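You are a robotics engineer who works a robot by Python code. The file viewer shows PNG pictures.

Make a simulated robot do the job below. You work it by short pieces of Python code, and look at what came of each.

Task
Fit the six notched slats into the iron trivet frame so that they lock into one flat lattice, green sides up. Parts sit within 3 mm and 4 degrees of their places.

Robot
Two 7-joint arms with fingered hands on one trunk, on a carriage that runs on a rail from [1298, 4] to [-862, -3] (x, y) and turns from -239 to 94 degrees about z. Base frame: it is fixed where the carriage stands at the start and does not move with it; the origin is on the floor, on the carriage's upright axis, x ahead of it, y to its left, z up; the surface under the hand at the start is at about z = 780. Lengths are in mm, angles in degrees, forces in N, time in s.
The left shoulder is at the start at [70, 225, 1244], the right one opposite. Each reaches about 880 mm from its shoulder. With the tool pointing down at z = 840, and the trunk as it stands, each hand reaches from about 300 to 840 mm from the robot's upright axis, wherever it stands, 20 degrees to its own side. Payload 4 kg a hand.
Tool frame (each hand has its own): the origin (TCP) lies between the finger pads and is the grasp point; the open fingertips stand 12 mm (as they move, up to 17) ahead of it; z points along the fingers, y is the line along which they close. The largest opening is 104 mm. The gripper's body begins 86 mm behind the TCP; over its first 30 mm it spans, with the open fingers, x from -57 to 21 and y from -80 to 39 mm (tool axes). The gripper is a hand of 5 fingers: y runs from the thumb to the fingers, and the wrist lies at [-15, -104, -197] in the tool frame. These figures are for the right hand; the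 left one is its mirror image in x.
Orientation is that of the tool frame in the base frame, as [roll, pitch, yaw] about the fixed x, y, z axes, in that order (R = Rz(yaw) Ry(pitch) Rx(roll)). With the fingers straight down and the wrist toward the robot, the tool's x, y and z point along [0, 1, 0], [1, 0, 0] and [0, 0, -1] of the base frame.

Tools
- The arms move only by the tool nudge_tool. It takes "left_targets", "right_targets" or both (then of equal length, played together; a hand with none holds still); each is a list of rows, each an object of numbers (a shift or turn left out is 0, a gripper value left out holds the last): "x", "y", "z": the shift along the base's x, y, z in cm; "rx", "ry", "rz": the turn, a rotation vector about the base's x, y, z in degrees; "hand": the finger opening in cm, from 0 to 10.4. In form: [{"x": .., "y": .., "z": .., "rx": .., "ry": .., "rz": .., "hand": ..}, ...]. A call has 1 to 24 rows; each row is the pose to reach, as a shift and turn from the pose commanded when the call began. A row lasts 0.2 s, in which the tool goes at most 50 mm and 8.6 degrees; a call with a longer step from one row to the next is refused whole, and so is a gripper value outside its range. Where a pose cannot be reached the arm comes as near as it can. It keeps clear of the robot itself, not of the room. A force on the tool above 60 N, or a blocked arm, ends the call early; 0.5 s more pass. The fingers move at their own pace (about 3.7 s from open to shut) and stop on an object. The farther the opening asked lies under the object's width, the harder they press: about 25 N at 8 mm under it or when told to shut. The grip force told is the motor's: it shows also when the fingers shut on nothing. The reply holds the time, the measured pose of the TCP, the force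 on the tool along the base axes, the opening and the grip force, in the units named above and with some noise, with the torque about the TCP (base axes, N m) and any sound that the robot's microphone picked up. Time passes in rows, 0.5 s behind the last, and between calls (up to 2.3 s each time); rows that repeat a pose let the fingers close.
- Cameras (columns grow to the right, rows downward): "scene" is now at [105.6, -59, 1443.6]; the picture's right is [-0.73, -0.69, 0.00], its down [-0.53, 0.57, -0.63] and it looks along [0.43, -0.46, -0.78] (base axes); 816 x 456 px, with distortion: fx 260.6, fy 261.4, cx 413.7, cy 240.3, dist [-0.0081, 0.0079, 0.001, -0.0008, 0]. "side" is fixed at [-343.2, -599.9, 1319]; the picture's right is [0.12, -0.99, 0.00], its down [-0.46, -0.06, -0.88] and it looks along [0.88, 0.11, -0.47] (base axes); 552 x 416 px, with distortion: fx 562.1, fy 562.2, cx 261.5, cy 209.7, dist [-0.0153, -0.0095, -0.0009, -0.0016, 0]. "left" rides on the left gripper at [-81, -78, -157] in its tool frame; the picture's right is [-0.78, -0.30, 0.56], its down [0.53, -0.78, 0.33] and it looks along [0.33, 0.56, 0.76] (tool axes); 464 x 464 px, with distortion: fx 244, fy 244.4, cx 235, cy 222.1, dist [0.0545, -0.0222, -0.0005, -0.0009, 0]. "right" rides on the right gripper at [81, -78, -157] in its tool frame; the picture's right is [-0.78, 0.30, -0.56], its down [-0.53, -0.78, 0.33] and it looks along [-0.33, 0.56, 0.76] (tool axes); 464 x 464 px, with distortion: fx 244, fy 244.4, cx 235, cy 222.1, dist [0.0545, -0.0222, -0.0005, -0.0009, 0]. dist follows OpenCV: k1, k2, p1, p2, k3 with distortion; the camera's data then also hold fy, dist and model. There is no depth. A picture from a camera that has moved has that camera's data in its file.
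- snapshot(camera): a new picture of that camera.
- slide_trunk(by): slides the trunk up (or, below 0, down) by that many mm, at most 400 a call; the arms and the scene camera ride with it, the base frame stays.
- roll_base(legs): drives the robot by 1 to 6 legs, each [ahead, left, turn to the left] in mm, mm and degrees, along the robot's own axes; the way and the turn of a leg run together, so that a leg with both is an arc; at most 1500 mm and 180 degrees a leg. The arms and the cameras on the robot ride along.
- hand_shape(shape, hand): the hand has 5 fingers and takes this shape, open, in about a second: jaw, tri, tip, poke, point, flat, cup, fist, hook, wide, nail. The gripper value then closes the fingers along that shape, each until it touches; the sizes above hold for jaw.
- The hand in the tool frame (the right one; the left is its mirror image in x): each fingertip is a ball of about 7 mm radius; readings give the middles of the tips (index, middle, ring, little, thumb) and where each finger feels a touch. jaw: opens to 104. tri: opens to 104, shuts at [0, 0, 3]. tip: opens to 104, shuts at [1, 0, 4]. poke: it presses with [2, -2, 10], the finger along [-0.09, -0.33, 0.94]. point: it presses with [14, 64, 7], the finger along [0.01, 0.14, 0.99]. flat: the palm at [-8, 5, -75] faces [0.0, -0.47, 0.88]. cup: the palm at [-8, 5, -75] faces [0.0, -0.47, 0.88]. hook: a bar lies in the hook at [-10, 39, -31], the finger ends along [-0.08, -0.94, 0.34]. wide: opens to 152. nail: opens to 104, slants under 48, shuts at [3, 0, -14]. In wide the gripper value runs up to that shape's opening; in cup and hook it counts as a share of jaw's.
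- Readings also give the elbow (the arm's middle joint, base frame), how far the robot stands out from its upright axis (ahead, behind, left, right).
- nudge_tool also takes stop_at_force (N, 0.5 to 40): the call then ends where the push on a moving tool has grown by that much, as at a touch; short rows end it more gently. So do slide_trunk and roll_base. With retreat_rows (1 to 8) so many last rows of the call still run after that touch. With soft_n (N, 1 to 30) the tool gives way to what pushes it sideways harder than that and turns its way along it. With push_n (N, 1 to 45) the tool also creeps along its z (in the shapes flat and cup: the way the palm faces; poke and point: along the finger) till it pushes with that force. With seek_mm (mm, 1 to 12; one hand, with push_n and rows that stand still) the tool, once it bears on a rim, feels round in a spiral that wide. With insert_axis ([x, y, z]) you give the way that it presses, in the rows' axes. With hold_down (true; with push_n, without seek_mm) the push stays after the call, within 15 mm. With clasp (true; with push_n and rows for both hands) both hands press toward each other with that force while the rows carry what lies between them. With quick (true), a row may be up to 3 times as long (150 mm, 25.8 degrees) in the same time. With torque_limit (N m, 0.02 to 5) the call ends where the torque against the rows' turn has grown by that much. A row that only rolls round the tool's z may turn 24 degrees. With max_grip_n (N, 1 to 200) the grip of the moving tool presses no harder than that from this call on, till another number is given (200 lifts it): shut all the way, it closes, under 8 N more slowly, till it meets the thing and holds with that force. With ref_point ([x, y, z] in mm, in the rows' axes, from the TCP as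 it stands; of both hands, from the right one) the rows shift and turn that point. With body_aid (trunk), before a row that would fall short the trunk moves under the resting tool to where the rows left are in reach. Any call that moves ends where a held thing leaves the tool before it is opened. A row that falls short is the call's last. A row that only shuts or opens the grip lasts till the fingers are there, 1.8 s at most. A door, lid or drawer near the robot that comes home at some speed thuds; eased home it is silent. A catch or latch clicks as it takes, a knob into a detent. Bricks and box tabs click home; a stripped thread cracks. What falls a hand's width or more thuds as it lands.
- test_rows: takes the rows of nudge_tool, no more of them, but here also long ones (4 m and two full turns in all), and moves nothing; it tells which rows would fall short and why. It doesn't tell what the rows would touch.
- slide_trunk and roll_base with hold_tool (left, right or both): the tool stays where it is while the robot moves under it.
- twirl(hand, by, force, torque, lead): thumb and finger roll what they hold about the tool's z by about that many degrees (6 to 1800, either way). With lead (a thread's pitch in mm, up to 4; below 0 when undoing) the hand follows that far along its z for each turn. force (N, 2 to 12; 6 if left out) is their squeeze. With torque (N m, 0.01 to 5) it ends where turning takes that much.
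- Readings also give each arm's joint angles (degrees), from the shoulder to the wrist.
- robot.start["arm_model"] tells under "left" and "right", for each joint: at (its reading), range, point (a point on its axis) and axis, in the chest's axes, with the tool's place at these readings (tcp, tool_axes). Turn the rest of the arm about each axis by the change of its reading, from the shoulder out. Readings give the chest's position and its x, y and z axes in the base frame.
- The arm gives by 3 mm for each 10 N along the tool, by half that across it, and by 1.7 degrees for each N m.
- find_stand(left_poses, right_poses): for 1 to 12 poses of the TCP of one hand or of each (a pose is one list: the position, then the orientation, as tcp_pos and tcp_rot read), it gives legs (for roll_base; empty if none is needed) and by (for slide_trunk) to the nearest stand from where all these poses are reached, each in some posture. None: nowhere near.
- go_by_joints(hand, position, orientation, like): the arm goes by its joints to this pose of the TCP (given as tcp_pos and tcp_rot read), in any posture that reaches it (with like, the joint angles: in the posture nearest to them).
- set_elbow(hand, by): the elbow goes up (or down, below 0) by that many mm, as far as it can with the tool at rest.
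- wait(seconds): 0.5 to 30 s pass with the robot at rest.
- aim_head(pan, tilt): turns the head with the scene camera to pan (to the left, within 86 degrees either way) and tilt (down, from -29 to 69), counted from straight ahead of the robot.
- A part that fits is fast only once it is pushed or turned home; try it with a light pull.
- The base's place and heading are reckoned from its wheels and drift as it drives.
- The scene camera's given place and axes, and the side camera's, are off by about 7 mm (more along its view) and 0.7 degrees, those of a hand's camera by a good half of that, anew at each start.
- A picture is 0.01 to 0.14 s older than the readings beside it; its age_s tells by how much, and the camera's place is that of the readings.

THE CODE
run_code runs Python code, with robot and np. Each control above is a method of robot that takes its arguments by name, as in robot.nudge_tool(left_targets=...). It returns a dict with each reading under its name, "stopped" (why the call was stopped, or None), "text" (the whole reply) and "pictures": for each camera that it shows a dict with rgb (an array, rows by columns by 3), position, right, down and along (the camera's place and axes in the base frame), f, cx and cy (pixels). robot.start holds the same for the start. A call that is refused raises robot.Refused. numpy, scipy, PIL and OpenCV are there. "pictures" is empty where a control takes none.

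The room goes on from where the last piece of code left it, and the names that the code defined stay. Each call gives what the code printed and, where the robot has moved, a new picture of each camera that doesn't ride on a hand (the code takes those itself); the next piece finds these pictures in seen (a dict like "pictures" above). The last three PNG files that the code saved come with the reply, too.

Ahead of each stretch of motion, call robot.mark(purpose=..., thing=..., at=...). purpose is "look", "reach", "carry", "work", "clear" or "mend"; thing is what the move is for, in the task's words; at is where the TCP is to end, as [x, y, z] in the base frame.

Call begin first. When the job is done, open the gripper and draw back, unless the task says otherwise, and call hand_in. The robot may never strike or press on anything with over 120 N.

Request:
begin()

```text
The code runs in /workdir/runs/start0.
time_s: 0.0
left_tcp_pos: [613.4, -81.4, 1093.2]
left_tcp_rot: [179.9, 0.0, 90.0]
left_contact_force: [-0.1, -0.4, -0.4]
left_torque: [0.01, 0.0, 0.04]
left_grip_width: 103.5
left_grip_force: 0.1
left_shape: jaw
left_fingertips: [[-5.4, 57.7, 3.0], [10.8, 58.5, 4.1], [28.1, 61.0, 0.1], [42.7, 57.0, -19.0], [-0.3, -59.3, 2.6]]
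left_joint angles: [85.8, 4.3, -76.4, 80.8, 48.0, -91.3, 70.9]
left_elbow: [408.4, 230.8, 1222.3]
right_tcp_pos: [337.9, -465.4, 1056.7]
right_tcp_rot: [-179.9, 0.0, 89.9]
right_contact_force: [0.4, 0.2, 0.2]
right_torque: [-0.02, 0.03, -0.01]
right_grip_width: 103.5
right_grip_force: 0.0
right_shape: jaw
right_fingertips: [[6.1, 57.9, 3.7], [-11.2, 58.9, 4.0], [-27.7, 59.3, -0.8], [-43.6, 56.5, -18.7], [0.6, -59.4, 2.5]]
right_joint angles: [7.7, 144.3, -52.8, 132.5, 60.2, 5.5, 59.4]
right_elbow: [48.3, -434.4, 1509.5]
trunk travel left (down, up): [-739.0, 201.0]
robot x, y, heading: [-0.4, 1.9, 0.2]
stands out: [1519.0, 1082.0, 298.0, 531.0]
chest position: [0.0, -0.3, 1244.3]
chest axes: [[1.0, 0.0, 0.0], [0.0, 1.0, 0.0], [0.0, 0.0, 1.0]]
head pan, tilt: [-46.7, 51.2]
at 0 s; pictures: scene, side
```

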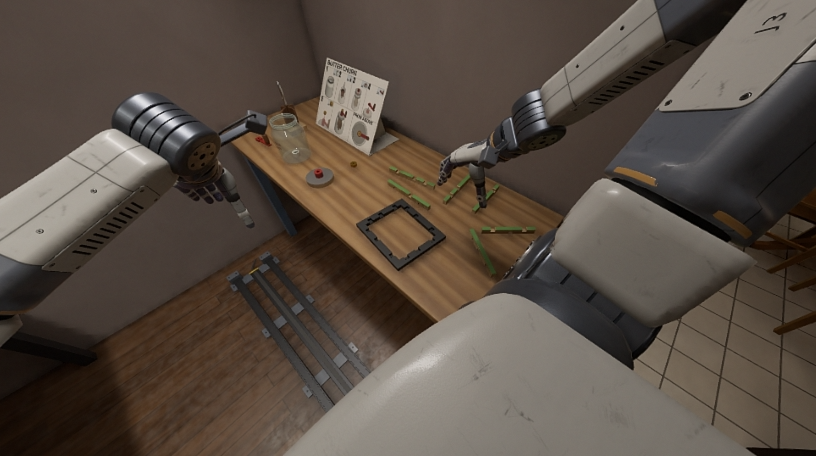

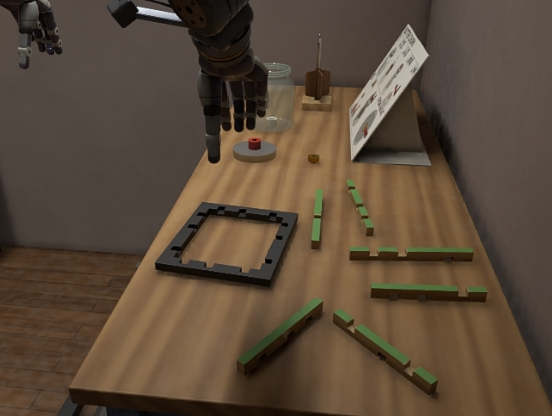

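```python
from PIL import Image
import cv2, json
print(robot.start.keys())
print(robot.start['arm_model'])
pics={}
for c in ['scene','side','left','right']:
    r=robot.snapshot(camera=c)
    p=r['pictures'][c]; pics[c]=p
    print(c,{k:v for k,v in p.items() if k!='rgb'})
def save(a,name,box=None,s=1):
    im=Image.fromarray(a)
    if box: im=im.crop(box)
    if s!=1: im=im.resize((int(im.width*s),int(im.height*s)),Image.BICUBIC)
    im.save(name)
save(pics['side']['rgb'],'a.png',(130,160,520,410),4)
save(pics['scene']['rgb'],'b.png',(340,150,560,290),6)
save(pics['right']['rgb'],'c.png',None,2)
```

```text
dict_keys(['stopped', 'text', 'time_s', 'left_tcp_pos', 'left_tcp_rot', 'left_contact_force', 'left_torque', 'left_grip_width', 'left_grip_force', 'left_shape', 'left_fingertips', 'left_joint angles', 'left_elbow', 'right_tcp_pos', 'right_tcp_rot', 'right_contact_force', 'right_torque', 'right_grip_width', 'right_grip_force', 'right_shape', 'right_fingertips', 'right_joint angles', 'right_elbow', 'trunk travel left (down, up)', 'robot x, y, heading', 'stands out', 'chest position', 'chest axes', 'head pan, tilt', 'pictures', 'arm_model'])
{'left': {'at': [85.83, 4.3, -76.39, 80.78, 48.02, -91.28, 70.89], 'range': [[-66.0, 170.0], [-23.0, 147.0], [-147.0, 147.0], [2.0, 144.0], [-164.0, 164.0], [-115.0, 115.0], [-172.0, 172.0]], 'point': [[70.0, 155.0, 0.0], [70.0, 225.0, 0.0], [171.4, 232.6, -7.4], [409.9, 231.1, -20.0], [454.7, 138.9, -0.2], [508.6, -66.6, 46.6], [541.7, -66.6, 2.6]], 'axis': [[0.0, -1.0, 0.0], [0.0726, 0.0, 0.9974], [-0.9946, -0.0749, 0.0724], [-0.053, -0.2347, -0.9706], [-0.2479, 0.9446, -0.2149], [-0.7546, -0.3274, -0.5687], [-0.6019, 0.0001, 0.7986]], 'slides': [False, False, False, False, False, False, False], 'tcp': [613.1, -81.6, -150.7], 'tool_axes':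 [[0.0, 1.0, -0.0001], [1.0, 0.0, 0.0001], [0.0001, -0.0001, -1.0]]}, 'right': {'at': [7.69, 144.31, -52.84, 132.54, 60.21, 5.49, 59.4], 'range': [[-66.0, 170.0], [-23.0, 147.0], [-147.0, 147.0], [2.0, 144.0], [-164.0, 164.0], [-115.0, 115.0], [-172.0, 172.0]], 'point': [[70.0, -155.0, 0.0], [70.0, -225.0, 0.0], [58.9, -284.5, 82.1], [46.2, -436.3, 266.0], [111.0, -462.1, 188.4], [232.9, -480.0, 9.1], [266.0, -480.0, -34.9]], 'axis': [[0.0, -1.0, 0.0], [-0.991, 0.0, -0.1338], [-0.1087, -0.5834, 0.8048], [0.7426, 0.4906, 0.4559], [0.5604, -0.0824, -0.8241], [0.6872, -0.5092, 0.5182], [0.602, 0.0, -0.7985]], 'slides': [False, False, False, False, False, False, False], 'tcp': [337.4, -465.0, -188.2], 'tool_axes': [[0.0001, 1.0, 0.0], [1.0, -0.0001, 0.0003], [0.0003, 0.0, -1.0]]}}
scene {'position': array([ 105.6,  -59. , 1443.6]), 'right': array([-0.7282, -0.6853,  0.    ]), 'down': array([-0.534 ,  0.5674, -0.6268]), 'along': array([ 0.4296, -0.4565, -0.7792]), 'f': 260.6, 'cx': 413.7, 'cy': 240.3, 'fy': 261.4, 'dist': array([-0.0081,  0.0079,  0.001 , -0.0008,  0.    ]), 'model': 'radial', 'age_s': 0.03}
side {'position': array([-343.2, -599.9, 1319. ]), 'right': array([ 0.1221, -0.9925,  0.    ]), 'down': array([-0.4648, -0.0572, -0.8836]), 'along': array([ 0.877 ,  0.1078, -0.4683]), 'f': 562.1, 'cx': 261.5, 'cy': 209.7, 'fy': 562.2, 'dist': array([-0.0153, -0.0095, -0.0009, -0.0016,  0.    ]), 'model': 'radial', 'age_s': 0.115}
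left {'position': array([ 535.7, -163.2, 1250.4]), 'right': array([-0.295 , -0.7757, -0.5579]), 'down': array([-0.7767,  0.5347, -0.3329]), 'along': array([ 0.5565,  0.3351, -0.7602]), 'f': 244.0, 'cx': 235.0, 'cy': 222.1, 'fy': 244.4, 'dist': array([ 0.0545, -0.0222, -0.0005, -0.0009,  0.    ]), 'model': 'radial', 'age_s': 0.022}
right {'position': array([ 259.7, -383.1, 1212.9]), 'right': array([ 0.2958, -0.7762,  0.5568]), 'down': array([-0.7763, -0.535 , -0.3334]), 'along': array([ 0.5567, -0.3336, -0.7608]), 'f': 244.0, 'cx': 235.0, 'cy': 222.1, 'fy': 244.4, 'dist': array([ 0.0545, -0.0222, -0.0005, -0.0009,  0.    ]), 'model': 'radial', 'age_s': 0.048}
at 0 s; pictures: a.png, b.png, c.png
```

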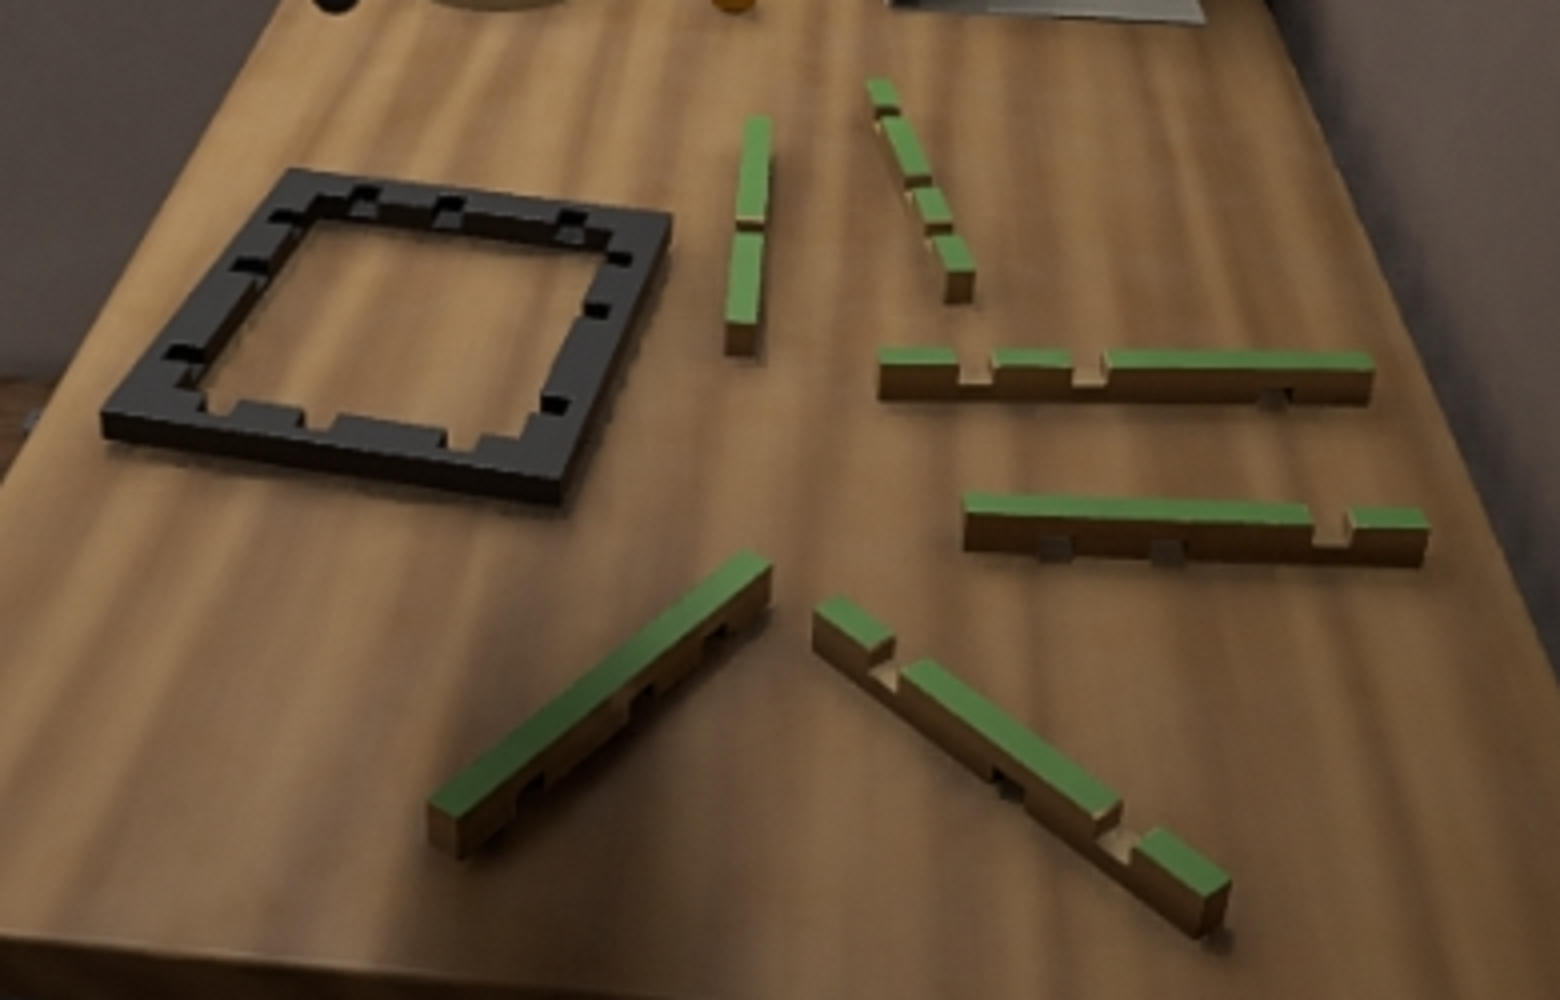

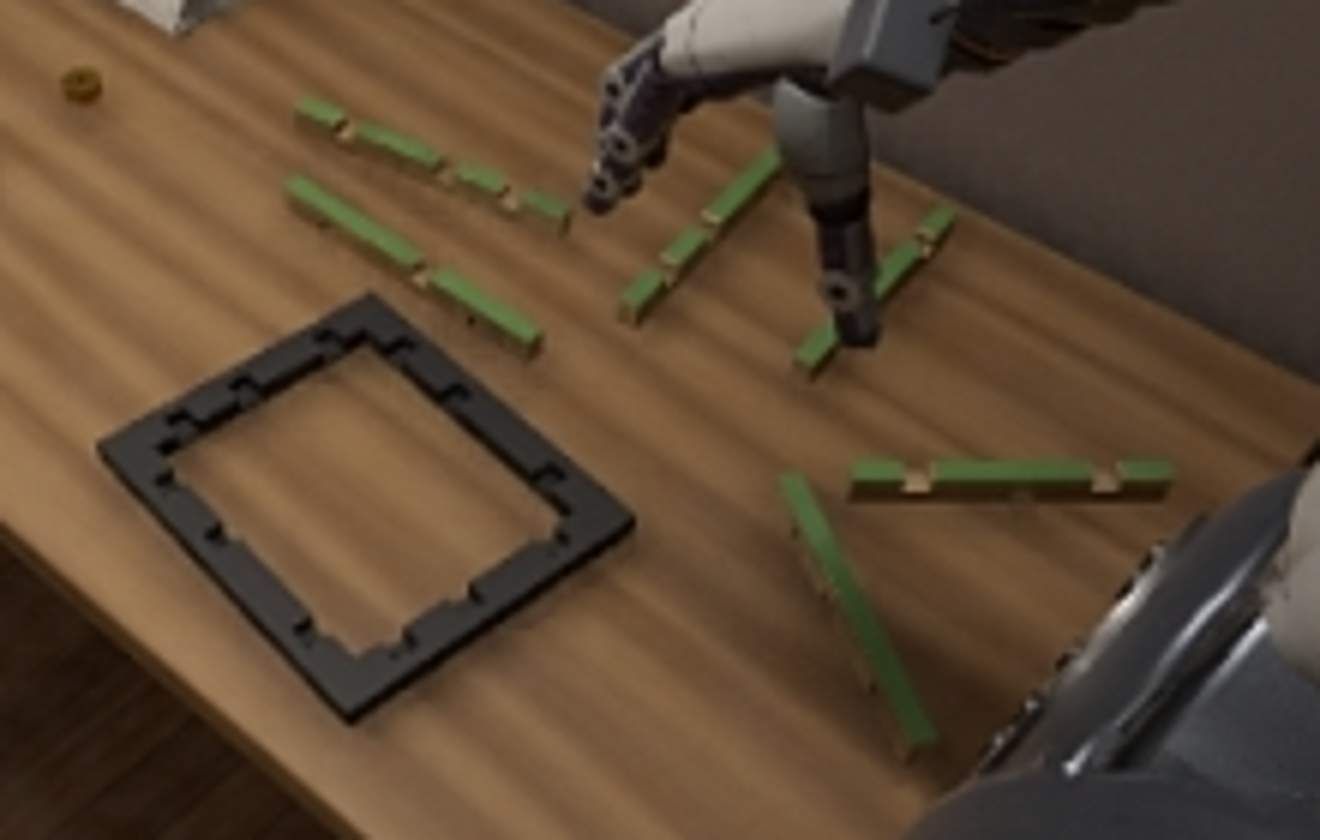

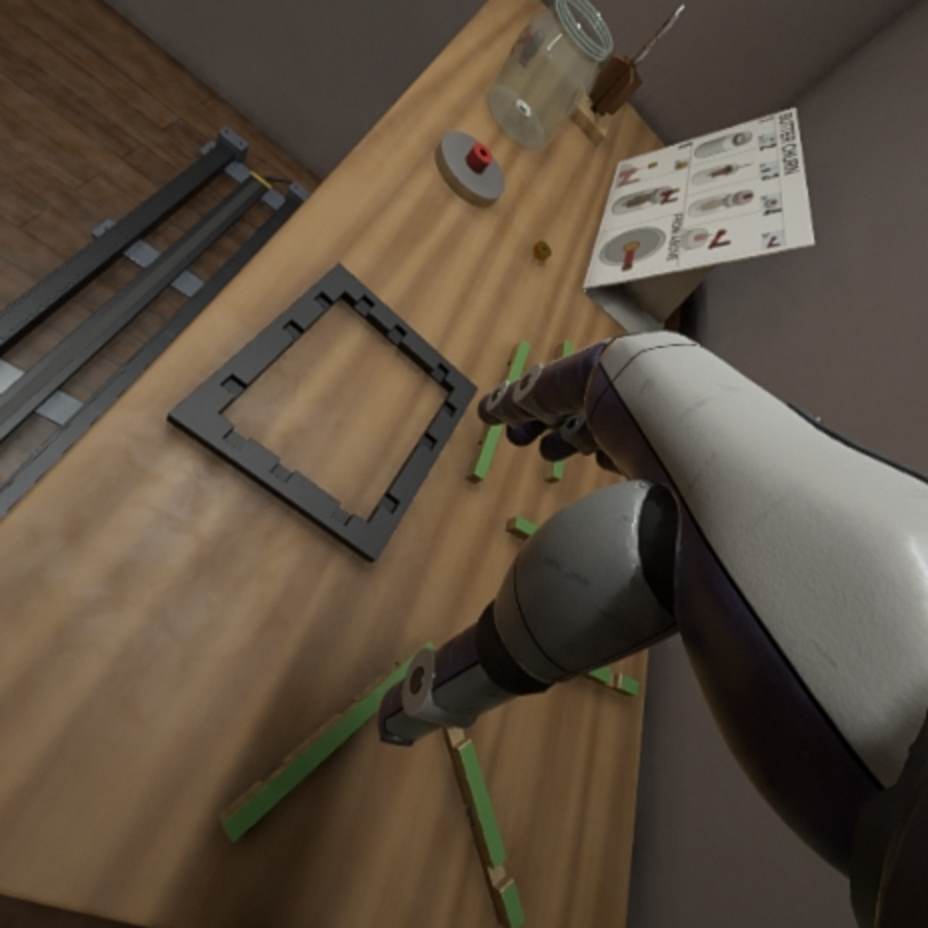

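```python
def snap(c,n=4):
    ps=[robot.snapshot(camera=c)['pictures'][c] for i in range(n)]
    p=dict(ps[0]); p['rgb']=np.clip(np.mean([q['rgb'].astype(float) for q in ps],0)+.5,0,255).astype(np.uint8)
    p['rgbf']=np.mean([q['rgb'].astype(np.float32) for q in ps],0)
    for k in ['position','right','down','along']: p[k]=np.mean([q[k] for q in ps],0)
    return p
def camR(p):
    R=np.array([p['right'],p['down'],p['along']]); u,s,v=np.linalg.svd(R); return u@v
def K(p): return np.array([[p['f'],0,p['cx']],[0,p['fy'],p['cy']],[0,0,1.]])
def proj(p,X):
    X=np.atleast_2d(np.array(X,float)); Y=(X-p['position'])@camR(p).T
    x=Y[:,0]/Y[:,2]; y=Y[:,1]/Y[:,2]; k1,k2,p1,p2,k3=p['dist']; r2=x*x+y*y
    d=1+k1*r2+k2*r2*r2+k3*r2**3
    xd=x*d+2*p1*x*y+p2*(r2+2*x*x); yd=y*d+p1*(r2+2*y*y)+2*p2*x*y
    return np.c_[xd*p['f']+p['cx'],yd*p['fy']+p['cy']]
def ray(p,uv):
    uv=np.array(uv,float).reshape(-1,1,2)
    n=cv2.undistortPointsIter(uv,K(p),np.array(p['dist'],float),None,None,(3,50,1e-9)).reshape(-1,2)
    d=np.c_[n,np.ones(len(n))]@camR(p); return d/np.linalg.norm(d,axis=1)[:,None]
def onz(p,uv,z):
    d=ray(p,uv); t=(z-p['position'][2])/d[:,2]; return p['position']+d*t[:,None]
def tri(obs):
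    A=np.zeros((3,3));b=np.zeros(3)
    for p,uv in obs:
        d=ray(p,uv)[0]; M=np.eye(3)-np.outer(d,d); A+=M; b+=M@p['position']
    X=np.linalg.solve(A,b); return X,[np.round(proj(p,X)[0]-uv,1) for p,uv in obs]
def ortho(p,z,x0,x1,y0,y1,s=2):
    xs=np.arange(x0,x1,1/s); ys=np.arange(y1,y0,-1/s); XX,YY=np.meshgrid(xs,ys)
    uv=proj(p,np.c_[XX.ravel(),YY.ravel(),np.full(XX.size,z)]).astype(np.float32)
    return cv2.remap(p['rgb'],uv[:,0].reshape(XX.shape),uv[:,1].reshape(XX.shape),cv2.INTER_CUBIC)
np.set_printoptions(suppress=True,precision=2,linewidth=150)
P0={c:snap(c,8) for c in ['scene','side','left','right']}
sd=lambda u,v:np.array([130+(u+.5)/4-.5,160+(v+.5)/4-.5])
sc=lambda u,v:np.array([340+(u+.5)/6-.5,150+(v+.5)/6-.5])
rt=lambda u,v:np.array([(u+.5)/2-.5,(v+.5)/2-.5])
for a,b,c in [((290,168),(97,445),(339,263)),((673,213),(371,291),(478,388)),((562,483),(636,515),(373,557)),((100,412),(350,709),(167,415))]:
    print(tri([(P0['side'],sd(*a)),(P0['scene'],sc(*b)),(P0['right'],rt(*c))]))
save(P0['left']['rgb'],'a.png',None,2)
save(ortho(P0['side'],797,50,700,-900,-300,2),'b.png')
save(ortho(P0['scene'],797,50,700,-900,-300,2),'c.png')
```

```text
(array([ 652.99, -352.62,  800.6 ]), [array([-1.5, -1.3]), array([-1.2, -0.2]), array([1.1, 3.8])])
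(array([ 635.29, -551.  ,  795.5 ]), [array([-0.4, -0.7]), array([-0.9, -0.3]), array([0. , 2.1])])
(array([ 401.22, -520.99,  794.26]), [array([-0.9, -0.6]), array([-0.6,  0.9]), array([2.2, 1.2])])
(array([ 419.53, -323.88,  803.47]), [array([-1.3, -2. ]), array([-0.5,  1.4]), array([3.8, 2.2])])
at 0 s; pictures: a.png, b.png, c.png
```

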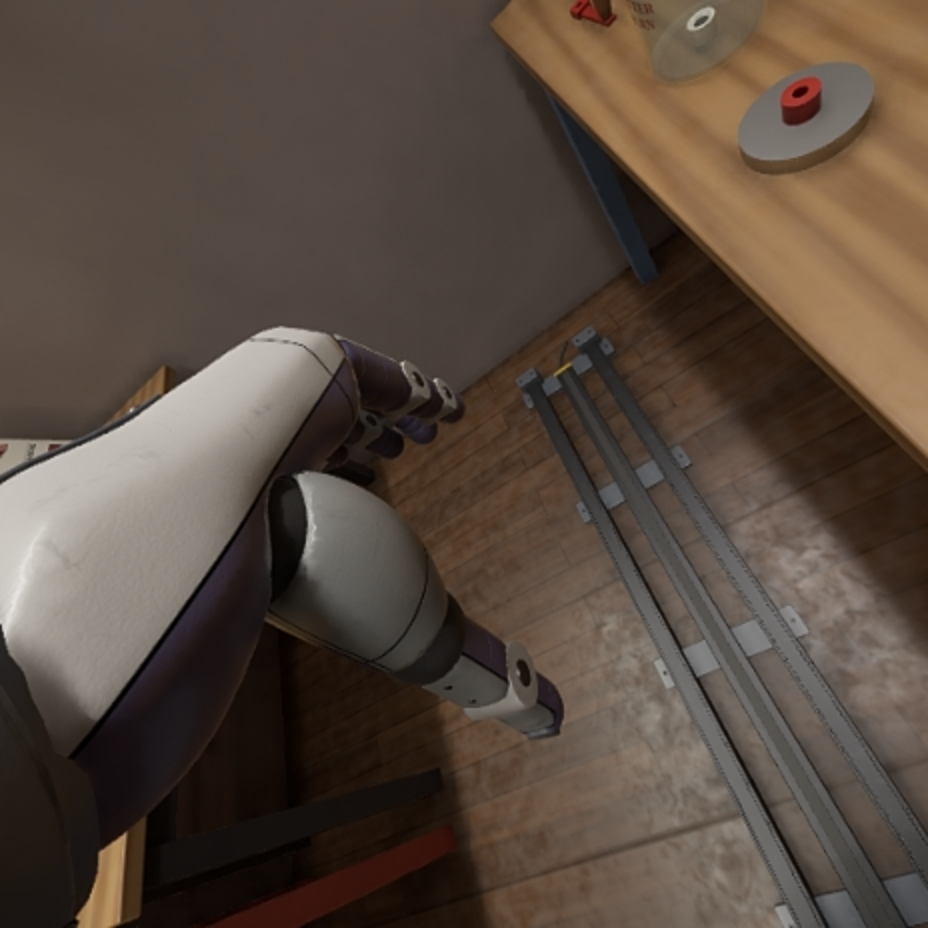

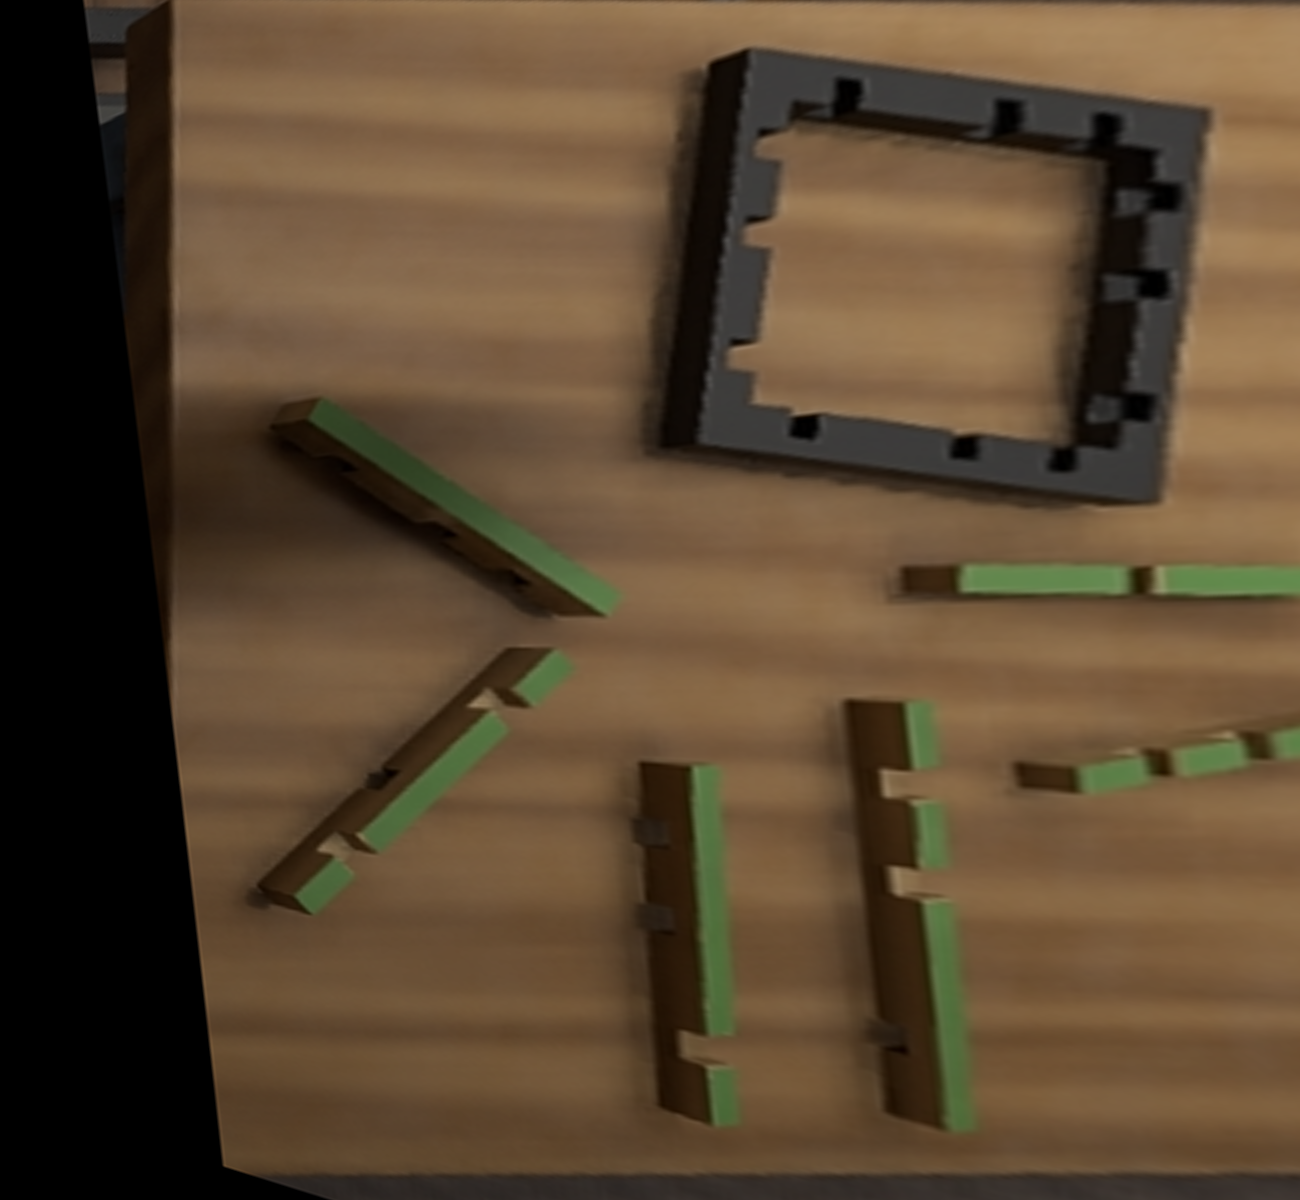

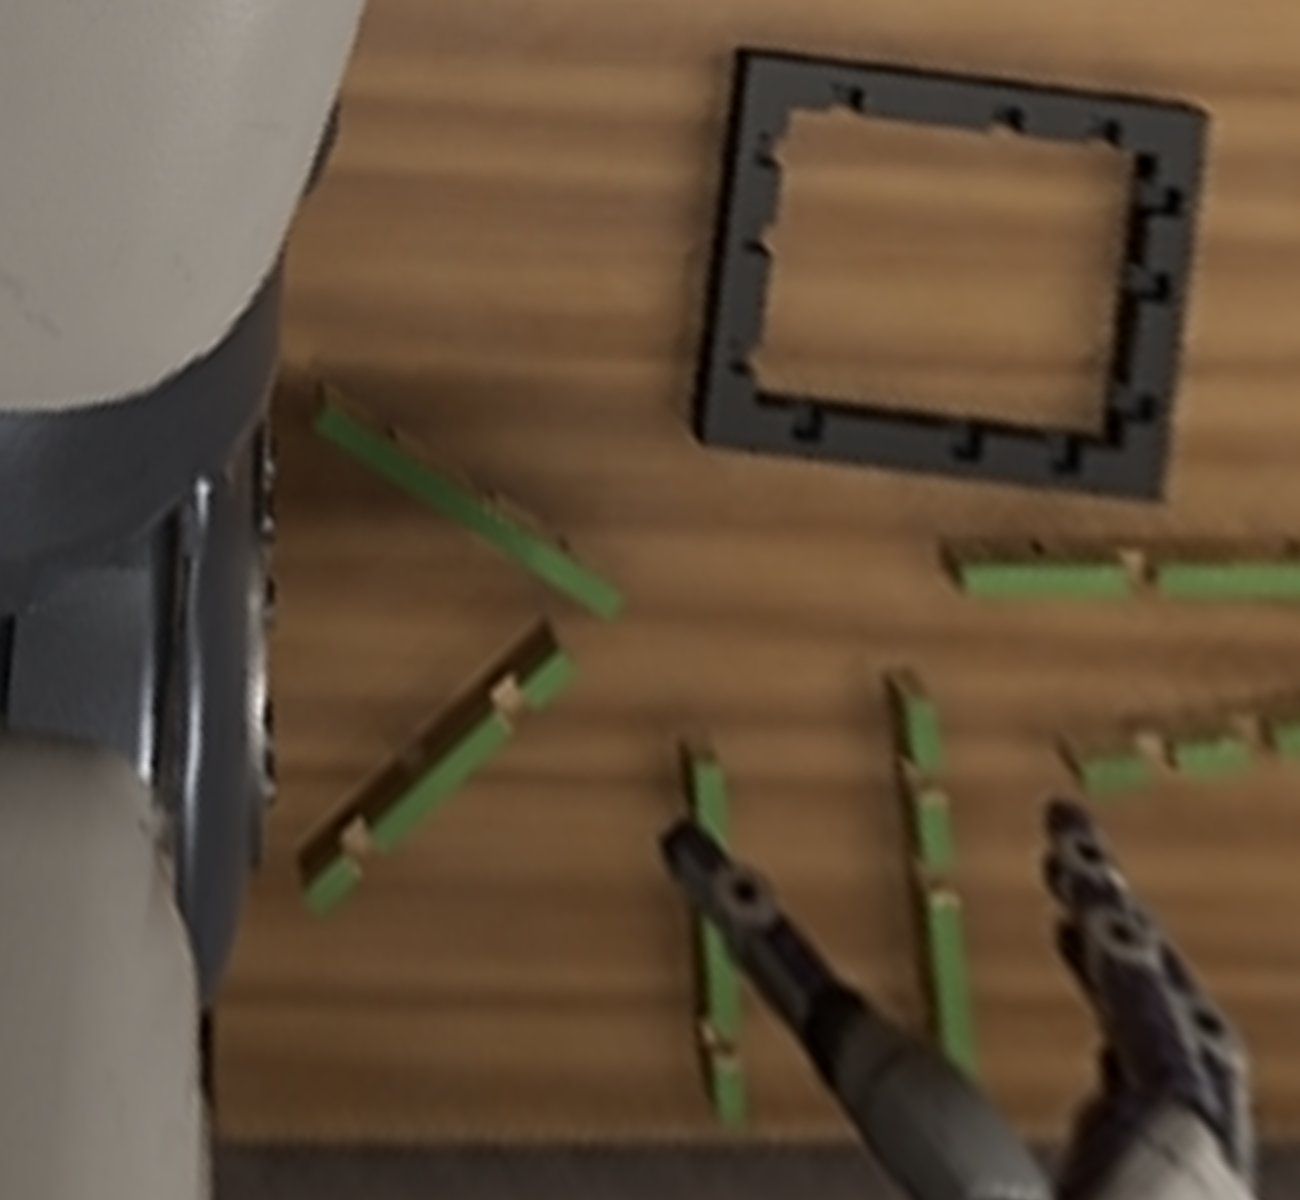

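```python
def gam(a,g=0.6): return (255*(a/255.)**g).astype(np.uint8)
save(gam(P0['side']['rgbf']),'a.png',(225,270,500,400),6)
save(gam(P0['right']['rgbf']),'b.png',(70,120,300,290),7)
save(gam(P0['side']['rgbf']),'c.png',(145,170,390,295),6.5)
```

```text
at 0 s; pictures: a.png, b.png, c.png
```

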